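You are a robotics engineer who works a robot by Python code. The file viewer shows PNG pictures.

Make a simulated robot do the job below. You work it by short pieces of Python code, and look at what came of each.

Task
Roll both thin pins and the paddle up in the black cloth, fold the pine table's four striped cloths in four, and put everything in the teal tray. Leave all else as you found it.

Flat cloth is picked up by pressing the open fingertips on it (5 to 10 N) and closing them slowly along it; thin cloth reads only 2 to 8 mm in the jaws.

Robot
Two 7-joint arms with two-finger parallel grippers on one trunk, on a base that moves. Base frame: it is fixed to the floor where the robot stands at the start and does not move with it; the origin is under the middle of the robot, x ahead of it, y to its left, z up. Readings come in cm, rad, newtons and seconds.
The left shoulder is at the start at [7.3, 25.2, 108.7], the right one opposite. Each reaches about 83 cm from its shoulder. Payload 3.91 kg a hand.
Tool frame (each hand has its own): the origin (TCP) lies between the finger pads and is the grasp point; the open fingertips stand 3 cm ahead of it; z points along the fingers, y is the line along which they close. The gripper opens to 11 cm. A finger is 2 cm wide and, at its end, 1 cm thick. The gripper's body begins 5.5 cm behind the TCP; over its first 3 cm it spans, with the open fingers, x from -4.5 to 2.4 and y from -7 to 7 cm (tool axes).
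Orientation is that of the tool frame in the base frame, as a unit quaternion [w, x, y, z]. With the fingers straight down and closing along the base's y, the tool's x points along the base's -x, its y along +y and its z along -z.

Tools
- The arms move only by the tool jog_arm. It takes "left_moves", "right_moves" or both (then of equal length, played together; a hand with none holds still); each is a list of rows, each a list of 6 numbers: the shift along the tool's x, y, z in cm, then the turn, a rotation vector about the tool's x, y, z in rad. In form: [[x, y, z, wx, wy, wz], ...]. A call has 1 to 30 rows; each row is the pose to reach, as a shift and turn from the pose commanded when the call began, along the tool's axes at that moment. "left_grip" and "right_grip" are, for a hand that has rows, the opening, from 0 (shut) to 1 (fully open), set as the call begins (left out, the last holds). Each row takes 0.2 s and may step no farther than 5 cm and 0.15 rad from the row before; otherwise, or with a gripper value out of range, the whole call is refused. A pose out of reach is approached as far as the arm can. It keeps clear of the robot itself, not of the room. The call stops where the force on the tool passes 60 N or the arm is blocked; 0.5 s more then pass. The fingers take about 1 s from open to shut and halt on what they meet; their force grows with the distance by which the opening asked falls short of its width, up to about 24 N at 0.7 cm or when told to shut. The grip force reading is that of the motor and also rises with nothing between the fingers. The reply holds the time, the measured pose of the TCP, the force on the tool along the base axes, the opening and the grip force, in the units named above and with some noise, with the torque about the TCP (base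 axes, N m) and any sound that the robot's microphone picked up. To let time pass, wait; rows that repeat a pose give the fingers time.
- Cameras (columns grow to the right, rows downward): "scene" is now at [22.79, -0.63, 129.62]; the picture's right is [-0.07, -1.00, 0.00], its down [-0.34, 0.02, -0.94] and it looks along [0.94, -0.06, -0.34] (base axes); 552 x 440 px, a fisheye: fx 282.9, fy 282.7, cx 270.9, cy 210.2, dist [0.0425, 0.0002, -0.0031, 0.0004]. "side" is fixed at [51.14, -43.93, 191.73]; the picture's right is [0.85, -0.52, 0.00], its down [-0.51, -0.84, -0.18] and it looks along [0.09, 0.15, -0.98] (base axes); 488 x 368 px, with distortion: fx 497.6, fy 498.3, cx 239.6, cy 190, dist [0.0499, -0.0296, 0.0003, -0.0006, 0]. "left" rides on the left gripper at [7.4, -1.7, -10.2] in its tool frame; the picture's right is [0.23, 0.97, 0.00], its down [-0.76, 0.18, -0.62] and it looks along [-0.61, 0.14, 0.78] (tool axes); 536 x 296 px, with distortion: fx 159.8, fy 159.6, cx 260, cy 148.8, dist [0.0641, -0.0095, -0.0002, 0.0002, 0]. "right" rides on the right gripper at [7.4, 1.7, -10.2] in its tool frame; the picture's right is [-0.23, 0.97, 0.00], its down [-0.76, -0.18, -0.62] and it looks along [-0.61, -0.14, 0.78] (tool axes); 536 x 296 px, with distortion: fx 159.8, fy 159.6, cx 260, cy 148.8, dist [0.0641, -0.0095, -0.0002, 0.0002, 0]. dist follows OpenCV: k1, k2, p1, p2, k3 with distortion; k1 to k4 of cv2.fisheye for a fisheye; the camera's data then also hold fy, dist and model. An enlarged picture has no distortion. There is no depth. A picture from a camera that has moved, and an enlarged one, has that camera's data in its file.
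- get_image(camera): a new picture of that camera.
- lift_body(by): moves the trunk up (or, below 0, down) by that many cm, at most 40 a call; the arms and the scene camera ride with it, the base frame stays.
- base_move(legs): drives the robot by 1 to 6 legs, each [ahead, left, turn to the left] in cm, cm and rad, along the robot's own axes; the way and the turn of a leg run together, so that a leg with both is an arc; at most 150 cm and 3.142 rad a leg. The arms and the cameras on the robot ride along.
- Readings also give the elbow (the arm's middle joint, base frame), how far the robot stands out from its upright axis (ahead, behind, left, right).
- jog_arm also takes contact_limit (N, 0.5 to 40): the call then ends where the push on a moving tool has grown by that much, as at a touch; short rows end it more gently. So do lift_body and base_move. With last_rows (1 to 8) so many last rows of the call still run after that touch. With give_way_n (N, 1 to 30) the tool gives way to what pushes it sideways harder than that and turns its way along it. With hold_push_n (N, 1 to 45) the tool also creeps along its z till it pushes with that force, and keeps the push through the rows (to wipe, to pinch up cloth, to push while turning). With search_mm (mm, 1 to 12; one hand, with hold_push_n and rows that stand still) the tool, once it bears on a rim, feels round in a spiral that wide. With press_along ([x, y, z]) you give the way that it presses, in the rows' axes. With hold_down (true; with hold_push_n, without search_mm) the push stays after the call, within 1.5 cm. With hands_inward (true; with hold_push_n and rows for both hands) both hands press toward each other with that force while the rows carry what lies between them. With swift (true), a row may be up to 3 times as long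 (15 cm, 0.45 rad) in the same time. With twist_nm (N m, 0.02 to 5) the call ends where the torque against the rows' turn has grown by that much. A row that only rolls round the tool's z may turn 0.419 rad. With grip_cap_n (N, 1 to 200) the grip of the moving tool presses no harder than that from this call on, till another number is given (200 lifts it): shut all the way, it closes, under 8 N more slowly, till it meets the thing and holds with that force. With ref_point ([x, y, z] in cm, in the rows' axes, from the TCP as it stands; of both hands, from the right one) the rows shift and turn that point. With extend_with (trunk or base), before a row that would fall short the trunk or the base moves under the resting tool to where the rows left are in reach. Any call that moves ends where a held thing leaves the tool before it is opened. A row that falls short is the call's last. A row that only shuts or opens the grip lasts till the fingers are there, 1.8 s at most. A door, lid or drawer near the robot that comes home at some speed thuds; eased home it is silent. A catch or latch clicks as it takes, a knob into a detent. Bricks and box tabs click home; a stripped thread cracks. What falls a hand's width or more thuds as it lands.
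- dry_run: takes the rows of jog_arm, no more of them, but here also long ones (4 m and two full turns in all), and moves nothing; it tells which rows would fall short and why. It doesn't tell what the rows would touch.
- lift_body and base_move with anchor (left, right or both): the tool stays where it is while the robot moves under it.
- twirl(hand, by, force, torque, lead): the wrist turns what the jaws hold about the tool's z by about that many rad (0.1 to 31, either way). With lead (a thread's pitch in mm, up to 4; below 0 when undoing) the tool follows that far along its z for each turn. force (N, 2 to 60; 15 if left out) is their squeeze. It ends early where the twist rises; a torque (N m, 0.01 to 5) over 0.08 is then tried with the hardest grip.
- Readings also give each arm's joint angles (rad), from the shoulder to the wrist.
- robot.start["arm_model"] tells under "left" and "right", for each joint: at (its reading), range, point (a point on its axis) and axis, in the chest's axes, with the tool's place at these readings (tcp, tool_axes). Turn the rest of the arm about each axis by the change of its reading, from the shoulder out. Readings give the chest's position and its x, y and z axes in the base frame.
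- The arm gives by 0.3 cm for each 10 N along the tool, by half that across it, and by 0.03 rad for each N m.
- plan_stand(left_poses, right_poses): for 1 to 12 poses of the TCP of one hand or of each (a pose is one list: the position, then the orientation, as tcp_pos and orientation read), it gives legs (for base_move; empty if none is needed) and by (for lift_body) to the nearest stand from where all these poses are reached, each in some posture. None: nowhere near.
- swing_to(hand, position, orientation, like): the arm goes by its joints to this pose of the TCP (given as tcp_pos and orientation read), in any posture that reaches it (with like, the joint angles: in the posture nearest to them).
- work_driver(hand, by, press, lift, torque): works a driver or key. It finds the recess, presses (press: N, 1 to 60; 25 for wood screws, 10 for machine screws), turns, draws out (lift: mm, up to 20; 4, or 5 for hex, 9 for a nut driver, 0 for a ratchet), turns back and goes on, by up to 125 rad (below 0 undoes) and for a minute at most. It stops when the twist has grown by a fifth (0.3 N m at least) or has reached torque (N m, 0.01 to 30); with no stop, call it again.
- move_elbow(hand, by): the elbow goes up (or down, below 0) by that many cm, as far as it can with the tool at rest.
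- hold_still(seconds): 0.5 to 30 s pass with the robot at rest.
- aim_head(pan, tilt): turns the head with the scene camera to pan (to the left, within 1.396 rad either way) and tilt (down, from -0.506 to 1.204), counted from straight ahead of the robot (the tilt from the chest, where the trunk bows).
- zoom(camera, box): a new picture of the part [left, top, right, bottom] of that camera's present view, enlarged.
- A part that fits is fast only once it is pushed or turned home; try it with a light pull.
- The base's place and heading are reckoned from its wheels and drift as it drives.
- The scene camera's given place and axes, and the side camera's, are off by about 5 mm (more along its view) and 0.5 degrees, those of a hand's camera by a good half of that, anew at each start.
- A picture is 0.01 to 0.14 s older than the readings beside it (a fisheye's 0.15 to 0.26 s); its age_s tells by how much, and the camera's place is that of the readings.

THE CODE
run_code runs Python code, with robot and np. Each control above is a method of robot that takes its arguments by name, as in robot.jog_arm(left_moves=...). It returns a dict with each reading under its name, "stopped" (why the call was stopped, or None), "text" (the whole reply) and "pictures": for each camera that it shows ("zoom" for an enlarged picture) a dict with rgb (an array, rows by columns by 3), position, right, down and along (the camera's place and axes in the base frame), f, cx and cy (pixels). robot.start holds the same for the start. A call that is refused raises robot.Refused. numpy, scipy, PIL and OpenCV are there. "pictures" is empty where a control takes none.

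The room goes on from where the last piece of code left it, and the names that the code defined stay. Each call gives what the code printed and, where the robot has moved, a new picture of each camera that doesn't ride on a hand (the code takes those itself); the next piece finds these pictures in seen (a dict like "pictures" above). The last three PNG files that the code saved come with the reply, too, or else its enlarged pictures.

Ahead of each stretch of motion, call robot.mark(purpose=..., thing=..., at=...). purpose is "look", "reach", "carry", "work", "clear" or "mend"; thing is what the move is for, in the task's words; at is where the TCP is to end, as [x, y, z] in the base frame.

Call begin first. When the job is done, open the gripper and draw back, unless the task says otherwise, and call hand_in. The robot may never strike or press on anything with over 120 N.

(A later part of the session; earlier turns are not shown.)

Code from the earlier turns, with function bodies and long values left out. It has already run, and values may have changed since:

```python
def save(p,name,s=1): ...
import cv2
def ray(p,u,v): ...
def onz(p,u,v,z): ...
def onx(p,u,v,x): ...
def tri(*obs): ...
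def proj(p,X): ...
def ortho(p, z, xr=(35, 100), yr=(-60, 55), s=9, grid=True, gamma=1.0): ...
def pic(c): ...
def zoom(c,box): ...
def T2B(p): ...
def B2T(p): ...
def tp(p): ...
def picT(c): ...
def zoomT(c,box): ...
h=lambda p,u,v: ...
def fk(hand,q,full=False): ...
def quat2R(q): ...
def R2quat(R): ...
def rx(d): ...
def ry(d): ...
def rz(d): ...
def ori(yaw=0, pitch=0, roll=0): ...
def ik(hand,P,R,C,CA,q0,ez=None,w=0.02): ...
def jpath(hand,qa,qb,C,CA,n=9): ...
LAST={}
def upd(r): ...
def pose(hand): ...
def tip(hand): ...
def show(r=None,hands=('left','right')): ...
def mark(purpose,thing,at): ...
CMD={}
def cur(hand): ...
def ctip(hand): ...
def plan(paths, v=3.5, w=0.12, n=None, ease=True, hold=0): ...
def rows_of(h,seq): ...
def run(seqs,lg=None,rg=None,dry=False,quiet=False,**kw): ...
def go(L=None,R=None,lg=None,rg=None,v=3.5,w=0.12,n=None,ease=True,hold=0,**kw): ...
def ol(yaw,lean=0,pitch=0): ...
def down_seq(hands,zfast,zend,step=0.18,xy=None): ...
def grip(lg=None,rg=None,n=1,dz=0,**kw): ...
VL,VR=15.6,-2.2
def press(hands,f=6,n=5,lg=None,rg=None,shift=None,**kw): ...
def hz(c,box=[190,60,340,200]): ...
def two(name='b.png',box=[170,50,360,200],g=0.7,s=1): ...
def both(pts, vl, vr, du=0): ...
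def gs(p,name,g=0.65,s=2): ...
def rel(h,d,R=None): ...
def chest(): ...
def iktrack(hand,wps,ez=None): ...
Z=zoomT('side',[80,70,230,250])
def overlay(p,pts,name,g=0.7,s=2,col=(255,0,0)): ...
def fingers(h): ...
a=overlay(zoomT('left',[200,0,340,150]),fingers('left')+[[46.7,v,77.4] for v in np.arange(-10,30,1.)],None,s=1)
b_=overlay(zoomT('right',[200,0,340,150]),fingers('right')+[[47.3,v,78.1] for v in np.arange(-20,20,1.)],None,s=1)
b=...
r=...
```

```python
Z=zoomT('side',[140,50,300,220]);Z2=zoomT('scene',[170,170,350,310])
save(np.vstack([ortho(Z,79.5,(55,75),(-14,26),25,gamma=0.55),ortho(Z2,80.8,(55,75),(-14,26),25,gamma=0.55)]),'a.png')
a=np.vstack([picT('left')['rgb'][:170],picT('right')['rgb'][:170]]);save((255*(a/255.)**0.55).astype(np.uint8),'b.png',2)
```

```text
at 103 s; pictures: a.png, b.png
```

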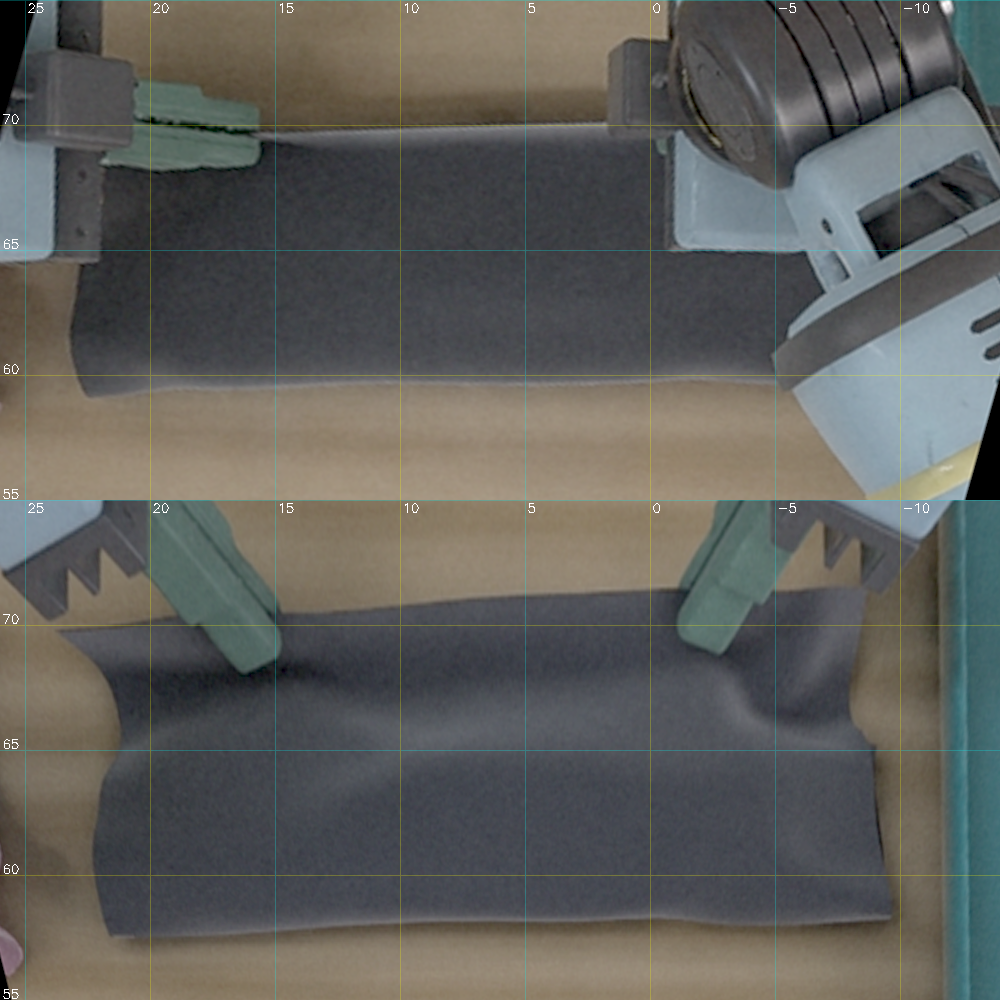

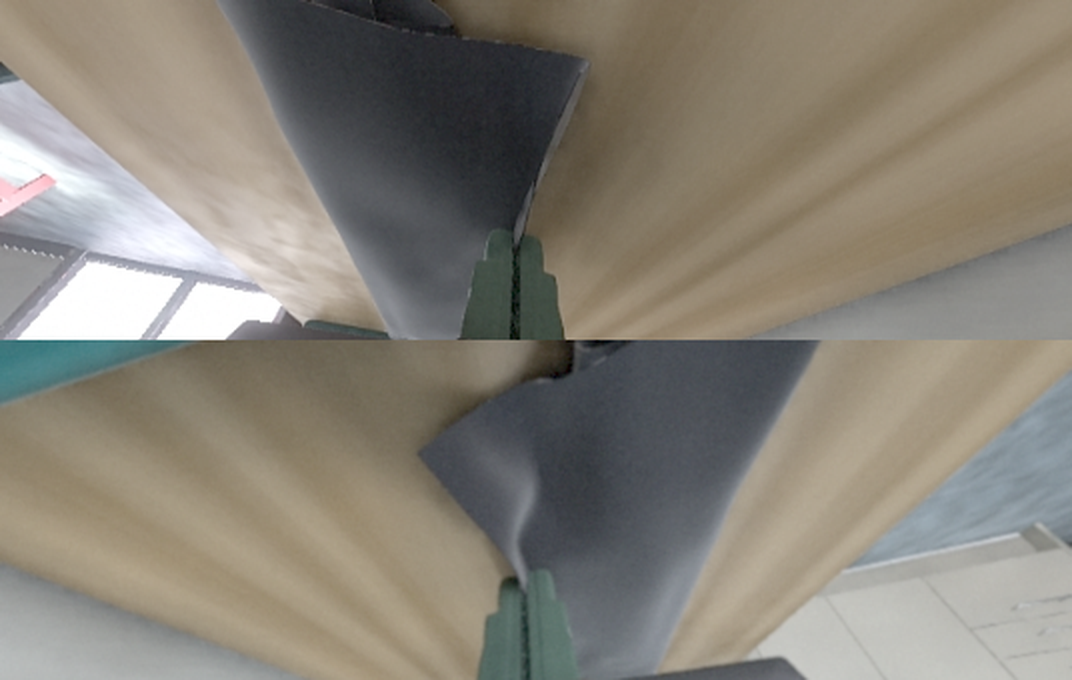

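```python
mark('work','black cloth',[69.5,-3.3,83])
r=go(L=[([68.6,15.55,79.6],ol(-90,25,-2))],R=[([69.5,-2.1,80.4],ol(90,25,-2))],v=1.0)
mark('clear','black cloth',[72,-3.3,84.5])
r=go(L=[([69.6,15.55,79.5],ol(-90,25,0)),([72,15.55,79.6],ol(-90,25,4)),([72.8,16,81.8],ol(-90,25,8))],R=[([70.5,-2.1,80.3],ol(90,25,0)),([72.9,-2.1,80.4],ol(90,25,4)),([73.7,-2.5,82.6],ol(90,25,8))],lg=1.8,rg=1.8,v=1.0)
Z=zoomT('side',[140,50,300,220]);Z2=zoomT('scene',[170,170,350,310])
save(np.vstack([ortho(Z,79.5,(55,75),(-14,26),25,gamma=0.55),ortho(Z2,79.5,(55,75),(-14,26),25,gamma=0.55)]),'a.png')
a=np.vstack([picT('left')['rgb'][:170],picT('right')['rgb'][:170]]);save((255*(a/255.)**0.55).astype(np.uint8),'b.png',2)
```

```text
t 104.0 stopped: None
left tip [68.68 15.63 79.14] z [-0.04 -0.42 -0.91] y [ 1.    0.   -0.04] F [-0.  -1.8  0.3] w 0.18 g 23.8 el [ 41.  36. 100.] q [ 1.44  0.31 -0.89  0.95  1.27 -1.46 -1.14]
right tip [69.55 -2.02 80.04] z [-0.04  0.42 -0.91] y [-1.    0.    0.04] F [0.6 1.1 0. ] w 0.18 g 23.9 el [ 42. -24. 101.] q [ 1.48  0.12 -0.87  0.82  1.18 -1.44 -1.09]
>> ["left joints allow a turn about the tool's z of: [1.745, -4.189]", "right joints allow a turn about the tool's z of: [4.189, -1.92]"]
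t 106.1 stopped: None
left tip [72.92 16.17 81.34] z [ 0.12 -0.42 -0.9 ] y [0.99 0.   0.13] F [ 0.2 -0.6  0.3] w 1.78 g 0.0 el [ 41.  36. 101.] q [ 1.47  0.31 -0.87  0.94  1.21 -1.35 -1.21]
right tip [73.73 -2.44 82.25] z [ 0.12  0.42 -0.9 ] y [-0.99 -0.   -0.13] F [ 0.4 -0.1 -0.2] w 1.78 g 0.0 el [ 43. -24. 102.] q [ 1.52  0.12 -0.86  0.8   1.12 -1.33 -1.15]
>> ["left joints allow a turn about the tool's z of: [1.745, -4.363]", "right joints allow a turn about the tool's z of: [4.363, -1.745]"]
at 106 s; pictures: scene, side, a.png, b.png
```

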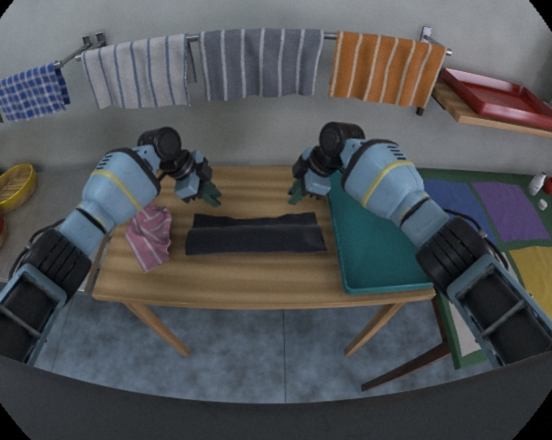

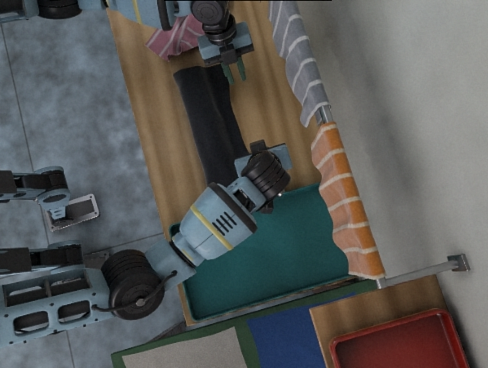

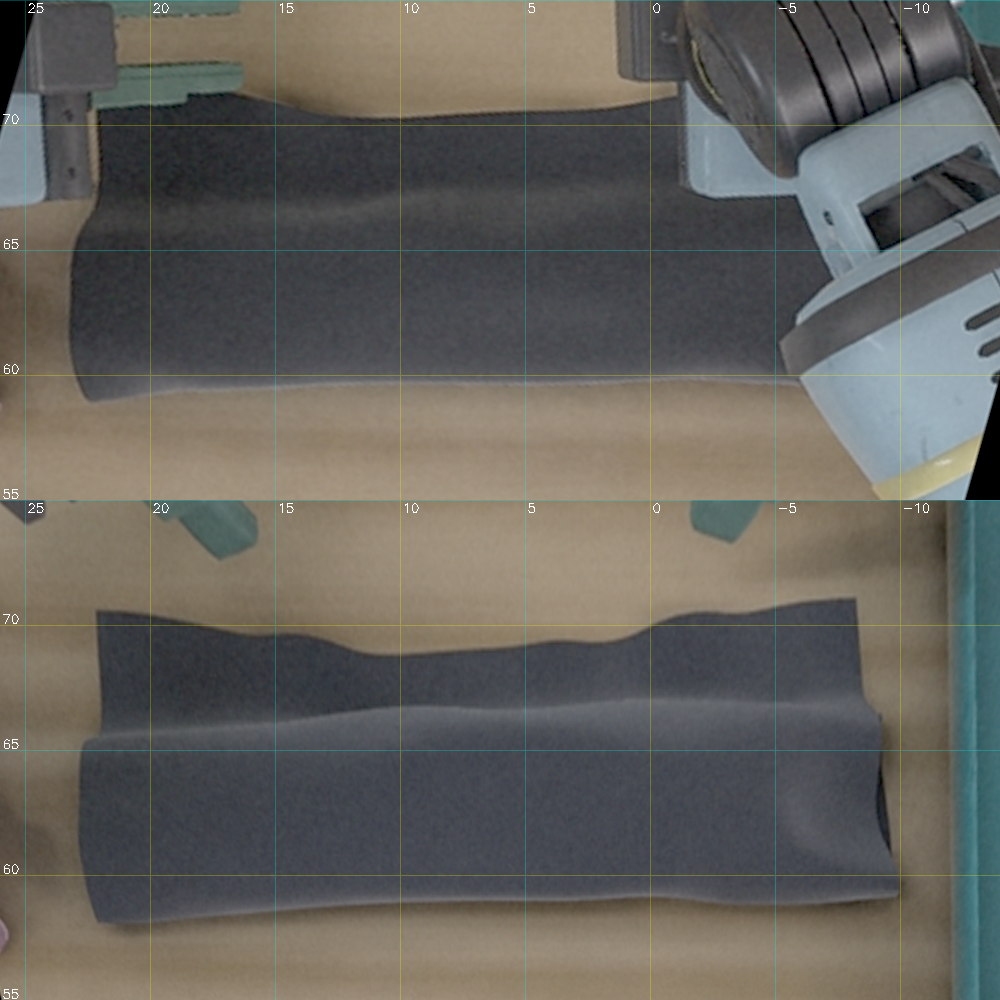

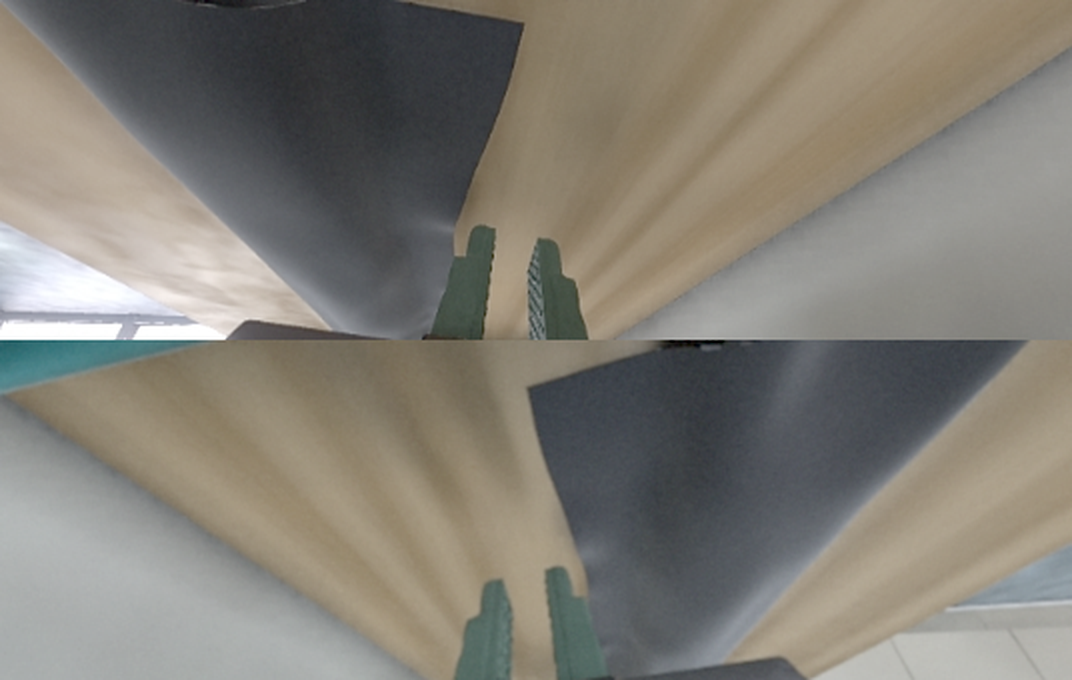

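```python
mark('reach','rolled black cloth',[63.1,6.2,85])
r=go(L=[([71,21,86],ol(-90,22,20)),([68,25,93],ol(-90,20,45))],R=[([67,3.5,84.5],ol(90,18,2)),([63.2,7.0,82.8],ol(91,15,0))],rg=9.4,v=2.5)
R1=picT('right');save(ortho(R1,80.5,(52,75),(-10,24),25,gamma=0.55),'a.png');gs(R1,'b.png',0.55)
```

```text
t 108.3 stopped: None
left tip [68.17 25.08 92.6 ] z [ 0.66 -0.34 -0.67] y [0.71 0.   0.7 ] F [ 0.4 -0.8  0.7] w 1.78 g 0.1 el [ 30.  52. 101.] q [ 1.2   0.85 -0.78  1.89  0.87 -1.04 -0.9 ]
right tip [63.22  7.02 82.46] z [-0.01  0.26 -0.97] y [-1.   -0.02  0.  ] F [ 0.5 -0.2  0. ] w 9.36 g 0.1 el [ 42. -21. 101.] q [ 1.47  0.02 -1.03  1.11  1.03 -1.54 -0.71]
>> ["left joints allow a turn about the tool's z of: [3.316, -4.887]", "right joints allow a turn about the tool's z of: [4.014, -2.269]"]
at 108 s; pictures: scene, side, a.png, b.png
```

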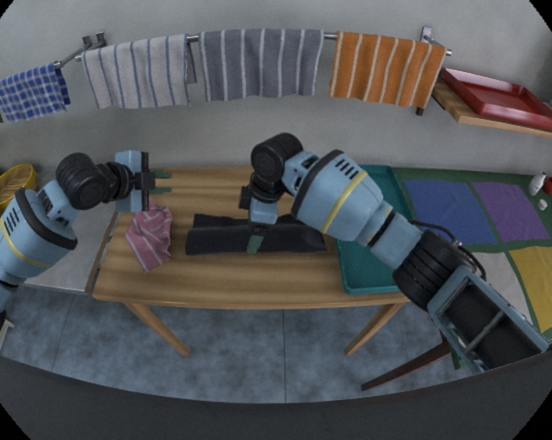

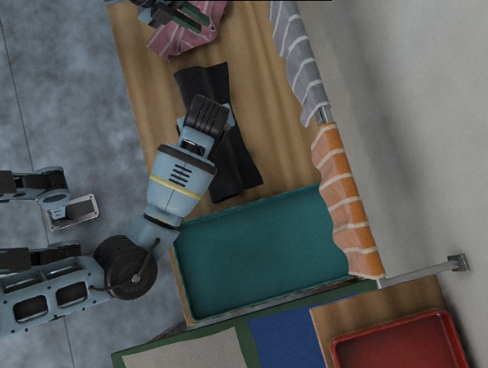

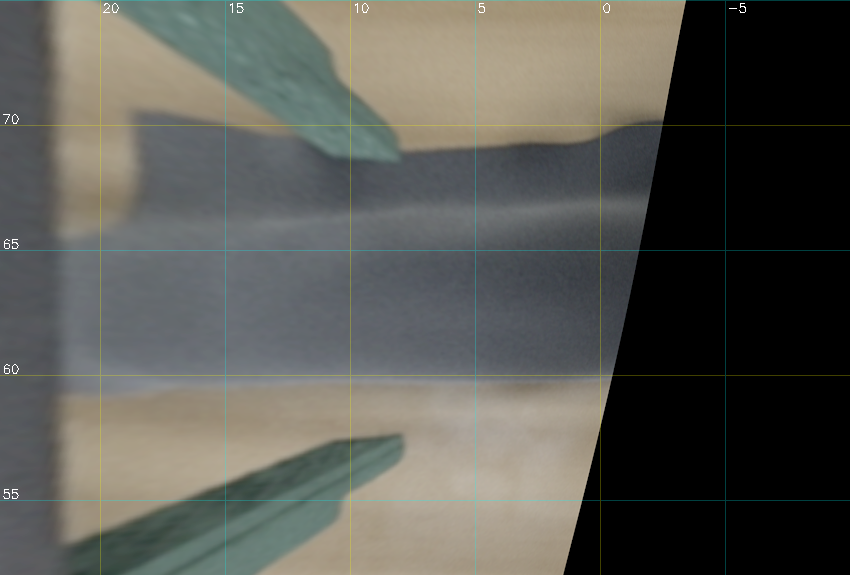

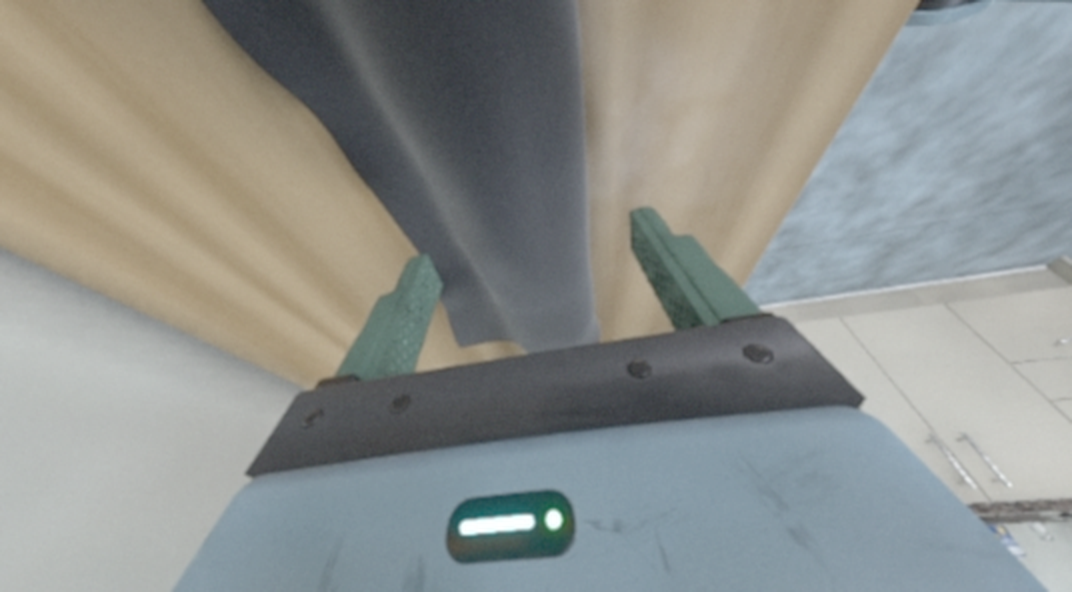

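```python
r=go(R=[([63.15,7.2,78.7],ol(91,15,0))],v=1.0,contact_limit=6)
r=grip(rg=0,grip_cap_n=14,n=2)
two(box=[130,0,400,200])
gs(zoomT('scene',[170,170,350,310]),'a.png')
```

```text
t 110.4 stopped: None
right tip [63.19  7.22 78.48] z [-0.01  0.26 -0.97] y [-1.   -0.02  0.  ] F [ 0.3 -0.7  2.4] w 9.34 g 0.1 el [ 41. -20.  99.] q [ 1.43  0.01 -1.04  1.03  1.   -1.46 -0.75]
>> ["right joints allow a turn about the tool's z of: [4.014, -2.269]"]
t 112.1 stopped: None
right tip [63.14  7.2  78.51] z [-0.01  0.26 -0.97] y [-1.   -0.02  0.01] F [ 1.3 -0.4  2.5] w 5.95 g 14.1 el [ 41. -20.  99.] q [ 1.43  0.   -1.04  1.03  1.   -1.47 -0.75]
>> ["right joints allow a turn about the tool's z of: [4.014, -2.269]"]
at 113 s; pictures: scene, side, b.png, a.png
```

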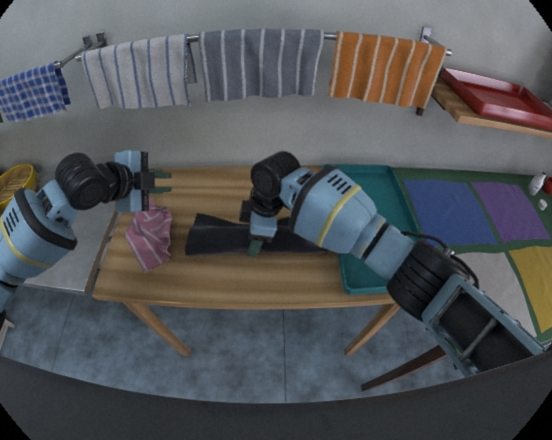

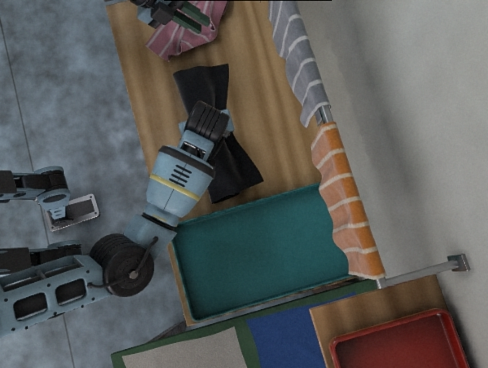

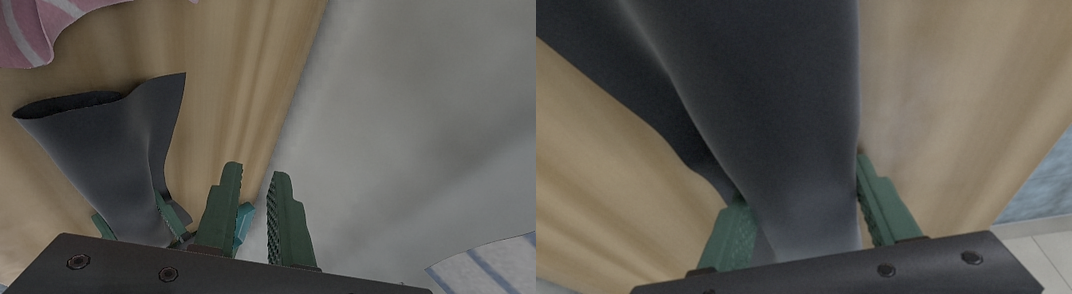

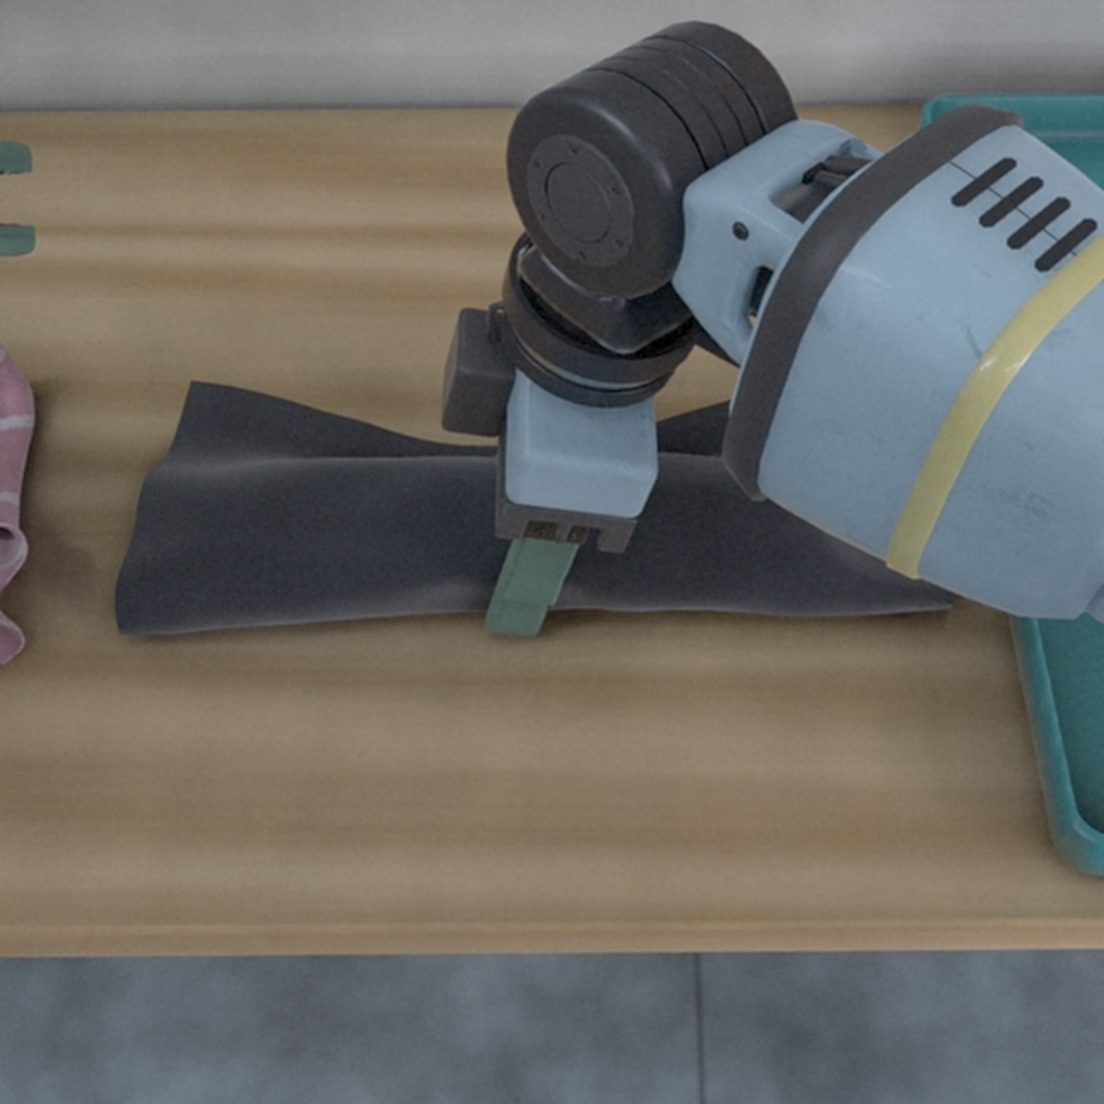

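```python
mark('carry','rolled black cloth',[67,-22,88])
r=go(R=[([63.2,6.5,82.5],ol(91,15)),([63.8,1,87],ol(80,15)),([66,-13,88],ol(35,15)),([67.8,-21.5,85.5],ol(1,15))],v=2.5,w=0.1)
gs(zoomT('scene',[280,150,450,320]),'a.png')
gs(zoomT('side',[150,170,370,340]),'b.png')
gs(picT('right'),'c.png')
```

```text
t 116.9 stopped: stopped in row 18 (right hand): the held thing left the tool; the commanded pose is now the measured one
right tip [ 67.45 -19.54  86.2 ] z [ 0.25  0.04 -0.97] y [-0.16  0.99 -0.  ] F [ 0.6 -0.3 -0.5] w 3.58 g 0.0 el [ 37. -37.  99.] q [ 1.32  0.5  -0.74  1.53  0.8  -1.7   0.46]
>> ["right joints allow a turn about the tool's z of: [3.316, -3.665]", 'stopped in row 18 (right hand): the held thing left the tool; the commanded pose is now the measured one']
at 118 s; pictures: scene, side, a.png, b.png, c.png
```

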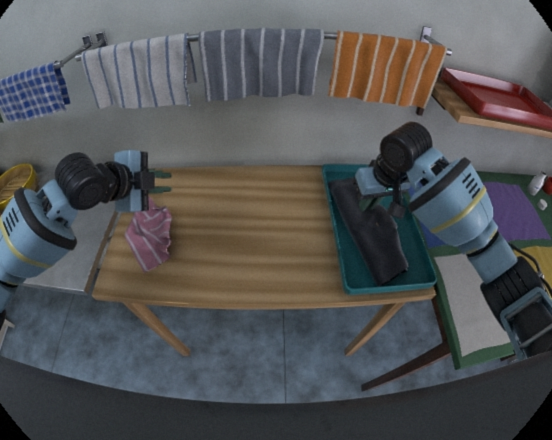

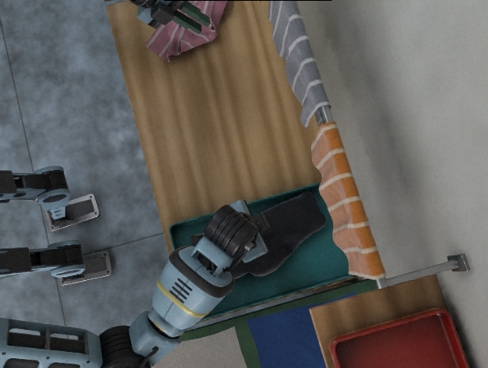

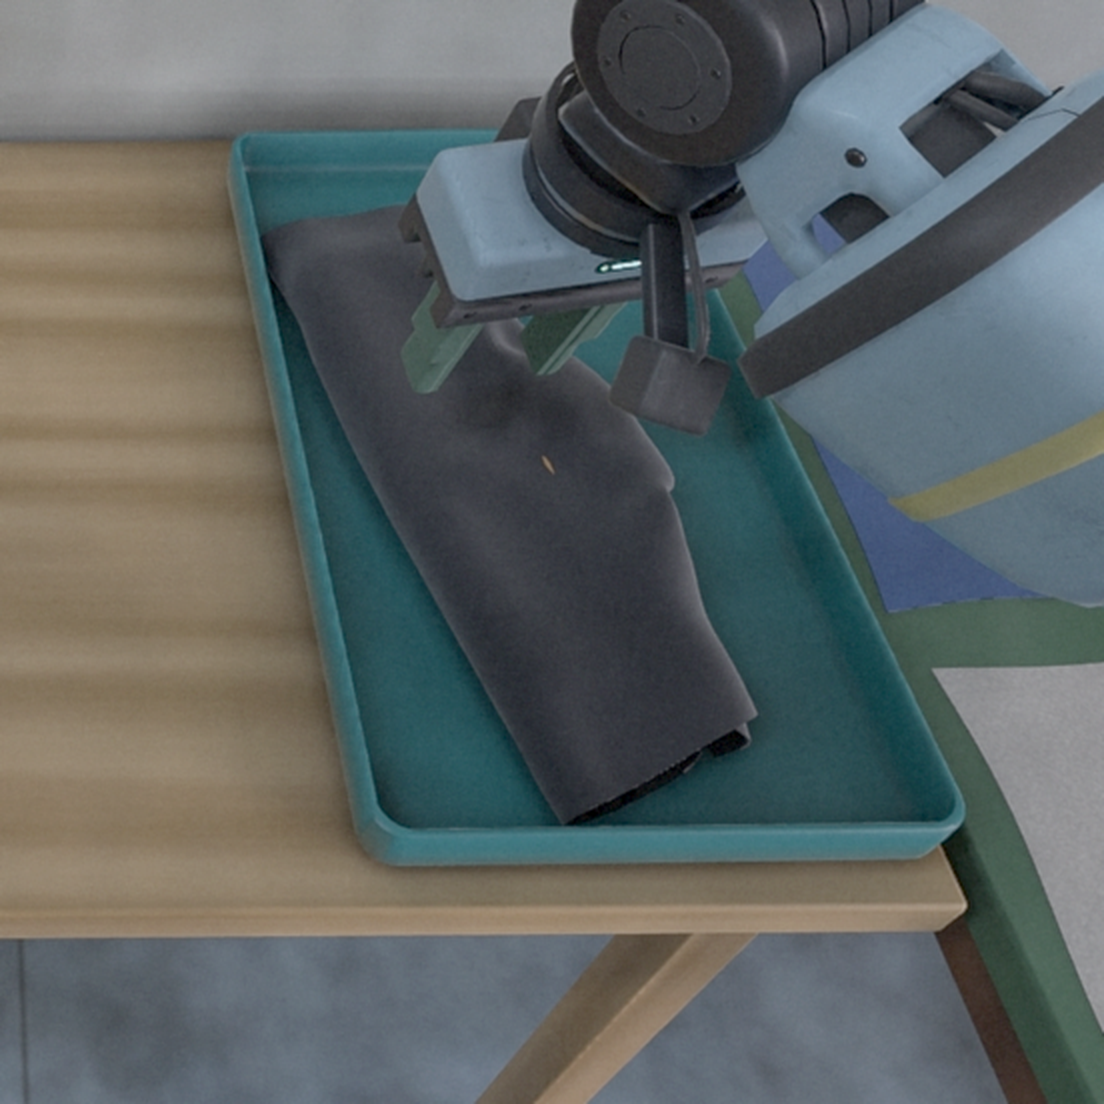

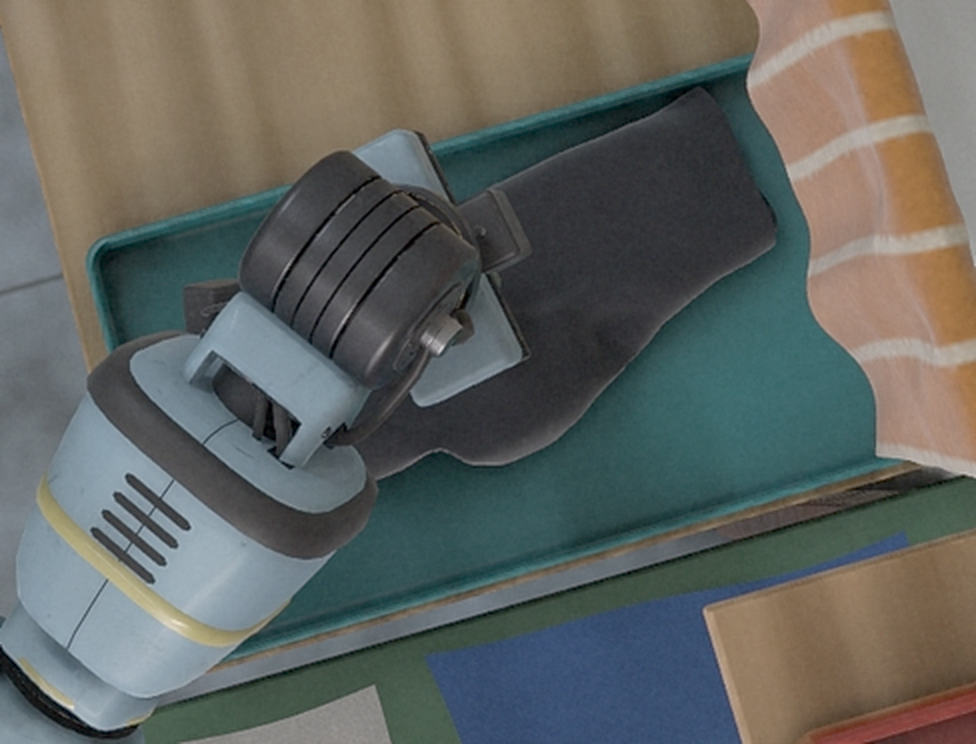

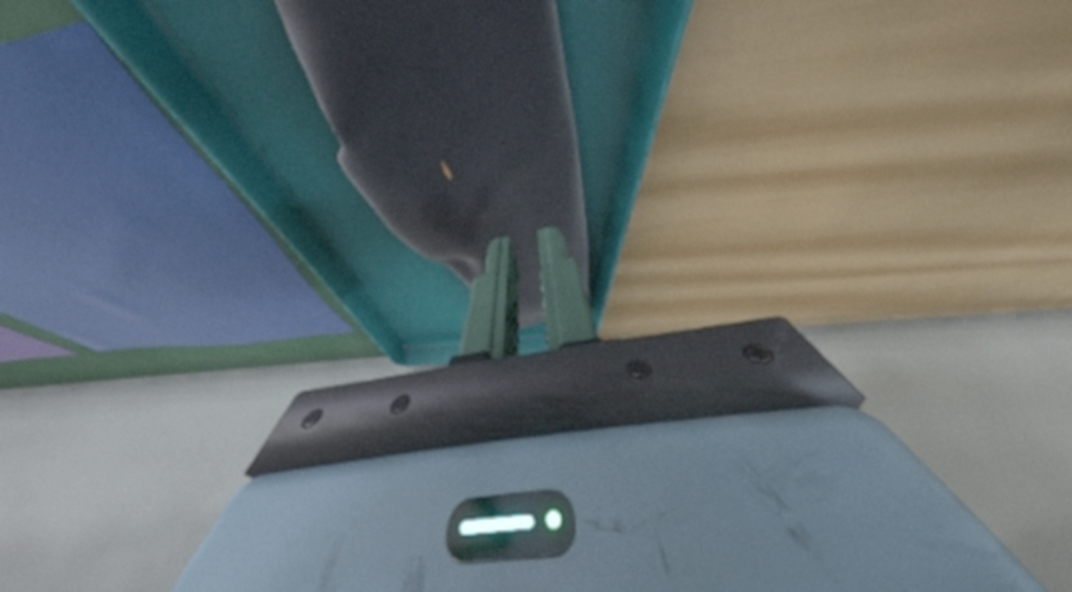

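```python
print(LAST['text'][-400:])
gs(zoomT('scene',[365,245,420,300]),'a.png',0.5)
gs(zoomT('side',[270,180,345,250]),'b.png',0.5)
Z=zoomT('scene',[310,160,440,300]);save(ortho(Z,80.3,(46,90),(-37,-9),22,gamma=0.55),'c.png')
```

```text
-3.665]
trunk travel left (down, up): [-42.0, 9.4]
robot x, y, heading: [7.19, 0.95, -0.269]
stands out: [64.0, 28.0, 57.0, 47.0]
chest position: [10.93, -0.07, 116.71]
chest axes: [[0.8756, -0.2444, -0.4166], [0.2689, 0.9632, 0.0001], [0.4012, -0.1121, 0.9091]]
head pan, tilt: [-0.002, 0.852]
stopped in row 18 (right hand): the held thing left the tool; the commanded pose is now the measured one
at 118 s; pictures: a.png, b.png, c.png
```

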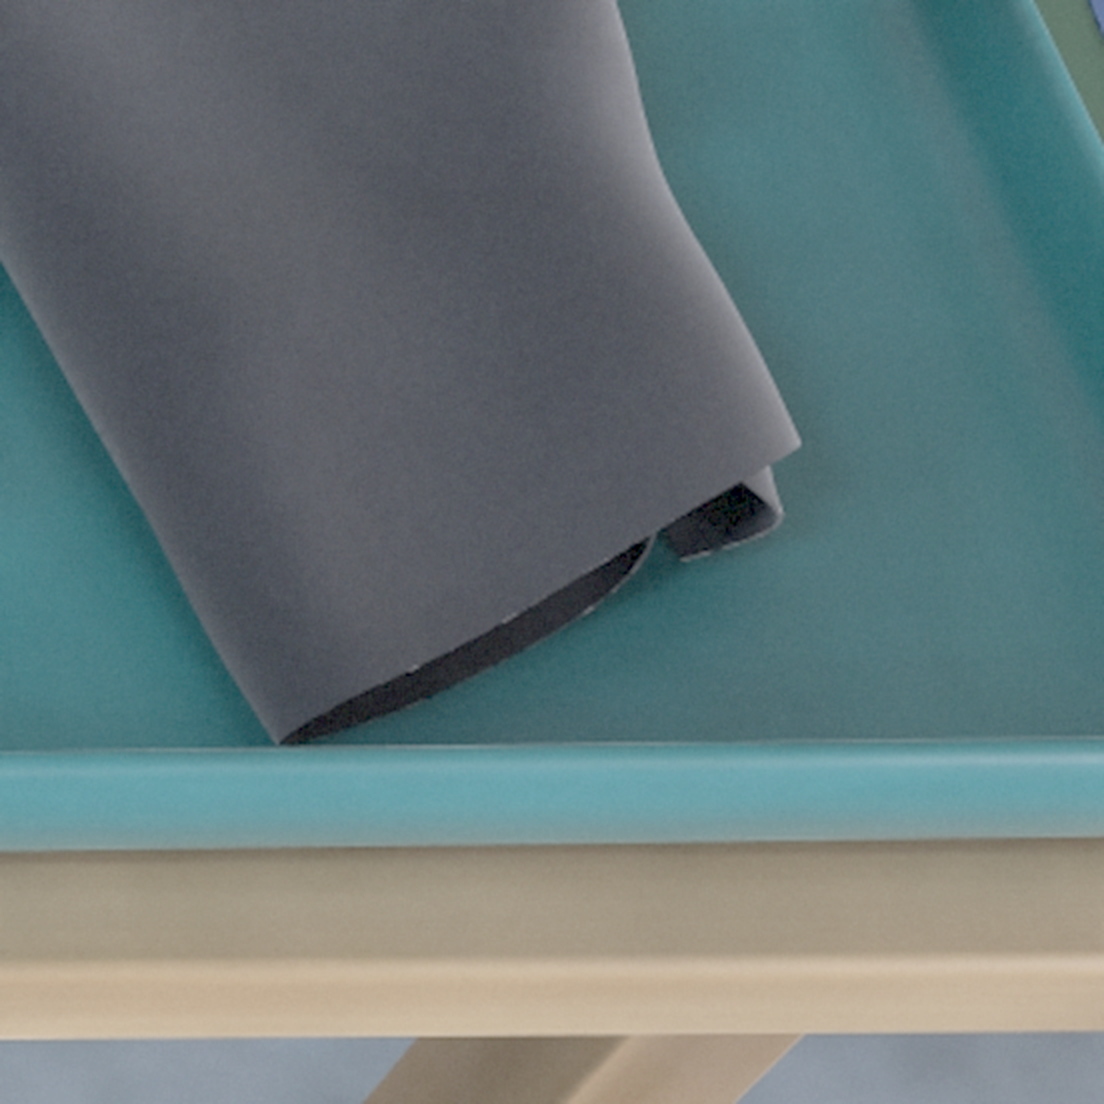

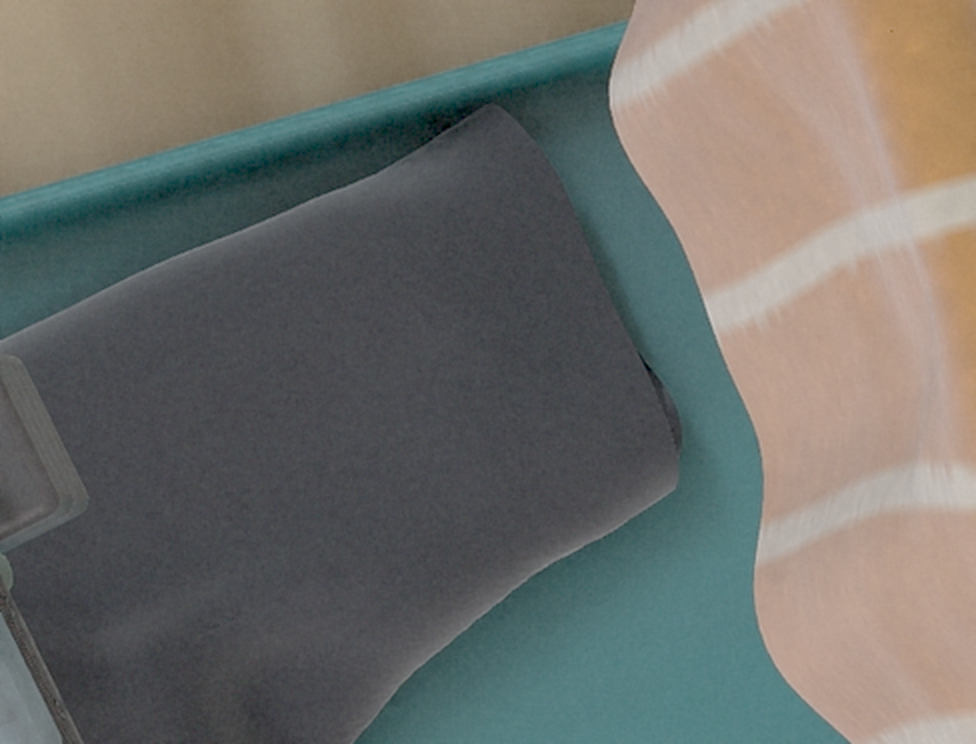

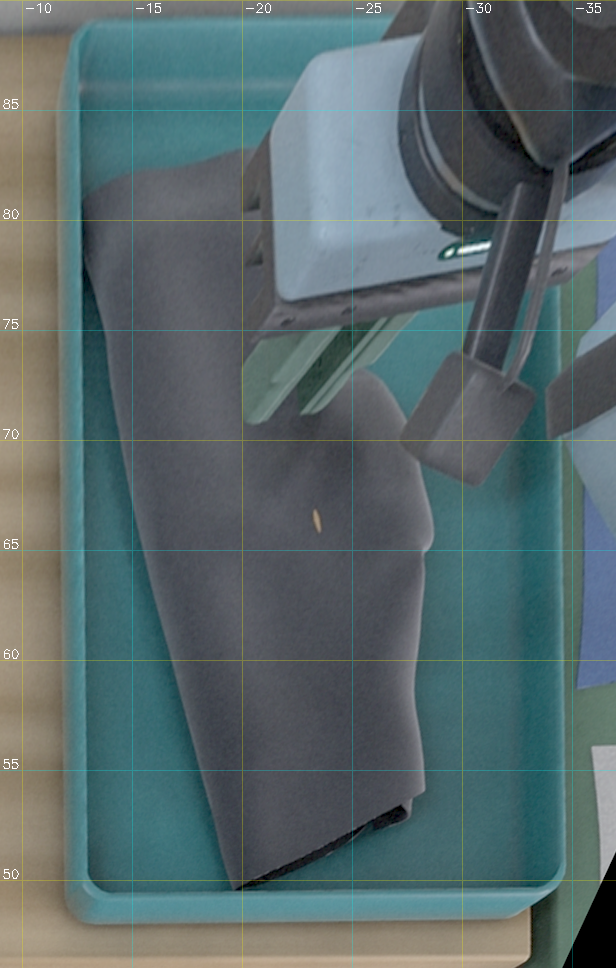

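```python
mark('mend','black cloth',[67,-27,86])
r=go(R=[([67,-26.3,84],ol(100,8))],rg=4.0,grip_cap_n=200)
R1=picT('right');gs(R1,'a.png',0.55);save(ortho(R1,79.3,(52,84),(-37,-12),22,gamma=0.55),'b.png')
Z=zoomT('scene',[310,160,440,300]);gs(Z,'c.png',0.55)
```

```text
t 121.4 stopped: None
right tip [ 66.96 -26.32  84.02] z [-0.02  0.13 -0.99] y [-0.98 -0.18  0.  ] F [ 0.3 -0.1 -0.2] w 3.97 g 0.1 el [ 38. -39. 103.] q [ 1.47  0.59 -0.89  1.19  1.16 -1.68 -1.33]
>> ["right joints allow a turn about the tool's z of: [4.538, -1.571]"]
at 121 s; pictures: scene, side, a.png, b.png, c.png
```

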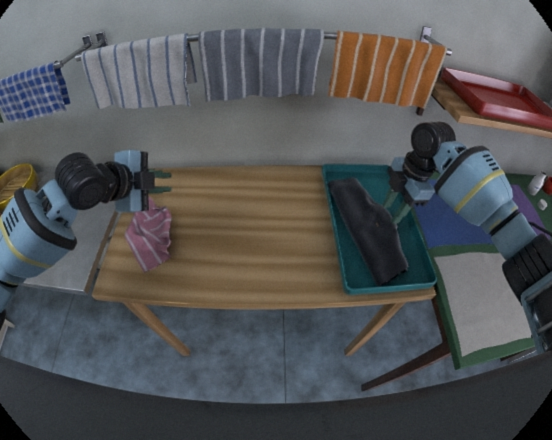

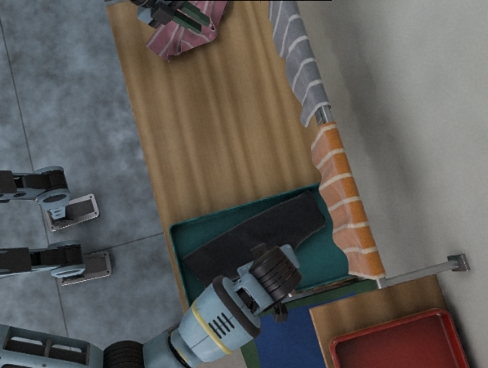

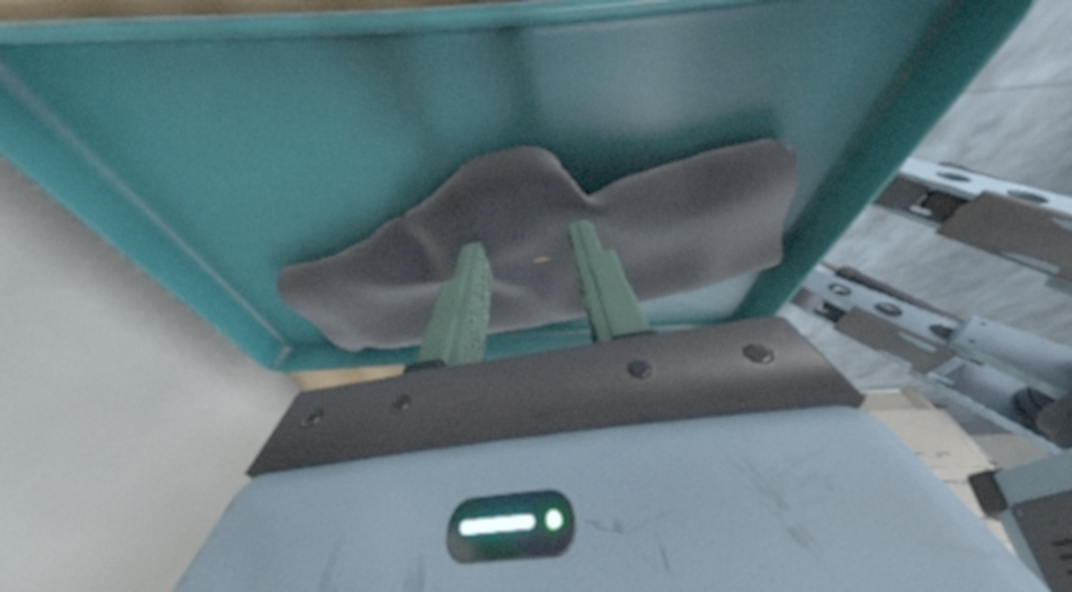

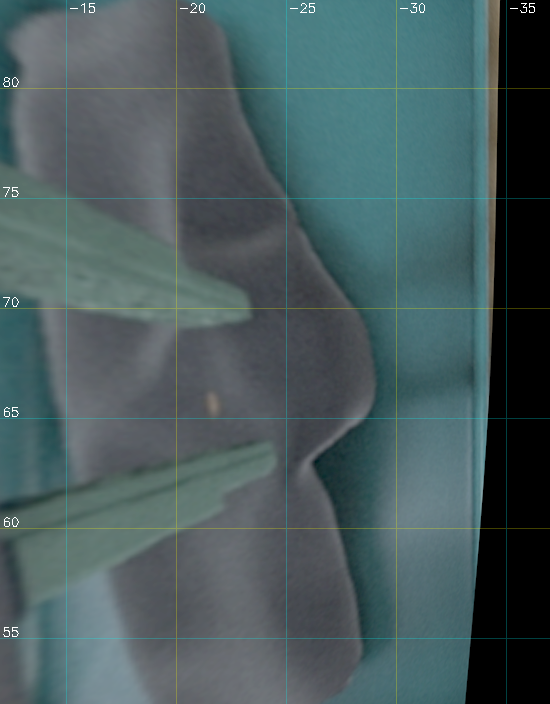

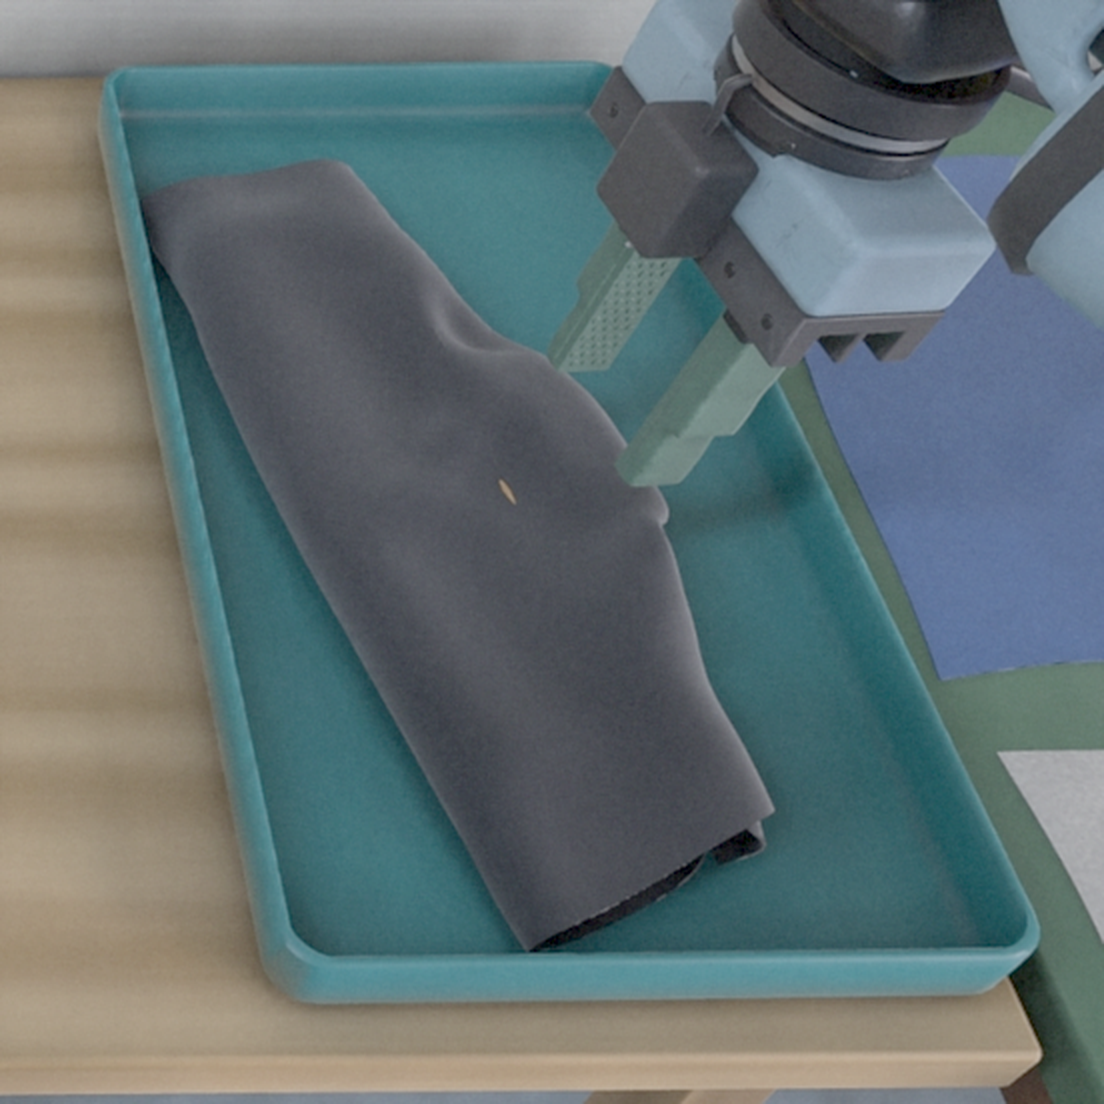

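```python
mark('mend','black cloth',[67.3,-27.2,82])
r=go(R=[([67.3,-26.8,79.1],ol(103,8))],v=1.5)
r=press(['right'],6,3)
r=press(['right'],6,4,rg=0)
gs(zoomT('right',[180,40,360,170]),'a.png',0.55)
if LAST['right_width']>0.1:
    mark('mend','black cloth',[68,-18,93])
    r=go(R=[([67.4,-26.3,82],ol(103,8)),([67.8,-23.5,87],ol(103,8)),([68.8,-17,90],ol(103,8))],v=2)
    gs(zoomT('scene',[290,140,450,300]),'b.png',0.55);gs(picT('right'),'c.png',0.55)
```

```text
t 122.8 stopped: None
right tip [ 67.26 -26.81  79.1 ] z [-0.03  0.14 -0.99] y [-0.97 -0.22  0.  ] F [0.1 0.1 0.9] w 3.97 g 0.0 el [ 38. -38. 102.] q [ 1.43  0.55 -0.91  1.07  1.14 -1.59 -1.45]
>> ["right joints allow a turn about the tool's z of: [5.236, -1.571]"]
t 123.6 stopped: None
right tip [ 67.27 -26.81  78.91] z [-0.03  0.14 -0.99] y [-0.97 -0.22  0.  ] F [-0.1 -0.1  4.5] w 3.95 g 0.1 el [ 38. -38. 101.] q [ 1.43  0.55 -0.91  1.06  1.14 -1.58 -1.45]
>> ["right joints allow a turn about the tool's z of: [5.236, -1.571]"]
t 129.4 stopped: None
right tip [ 67.36 -26.74  78.89] z [-0.03  0.14 -0.99] y [-0.97 -0.23 -0.  ] F [1.4 1.  4.9] w 0.4 g 7.6 el [ 38. -38. 101.] q [ 1.43  0.55 -0.91  1.07  1.13 -1.58 -1.45]
>> ["right joints allow a turn about the tool's z of: [5.236, -1.571]"]
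t 131.8 stopped: None
right tip [ 68.79 -16.98  89.65] z [-0.03  0.13 -0.99] y [-0.97 -0.23  0.  ] F [ 0.2 -0.  -1.7] w 0.37 g 7.3 el [ 42. -33. 105.] q [ 1.6   0.39 -0.9   1.12  1.13 -1.79 -1.24]
>> ["right joints allow a turn about the tool's z of: [4.363, -1.745]"]
at 132 s; pictures: scene, side, a.png, b.png, c.png
```

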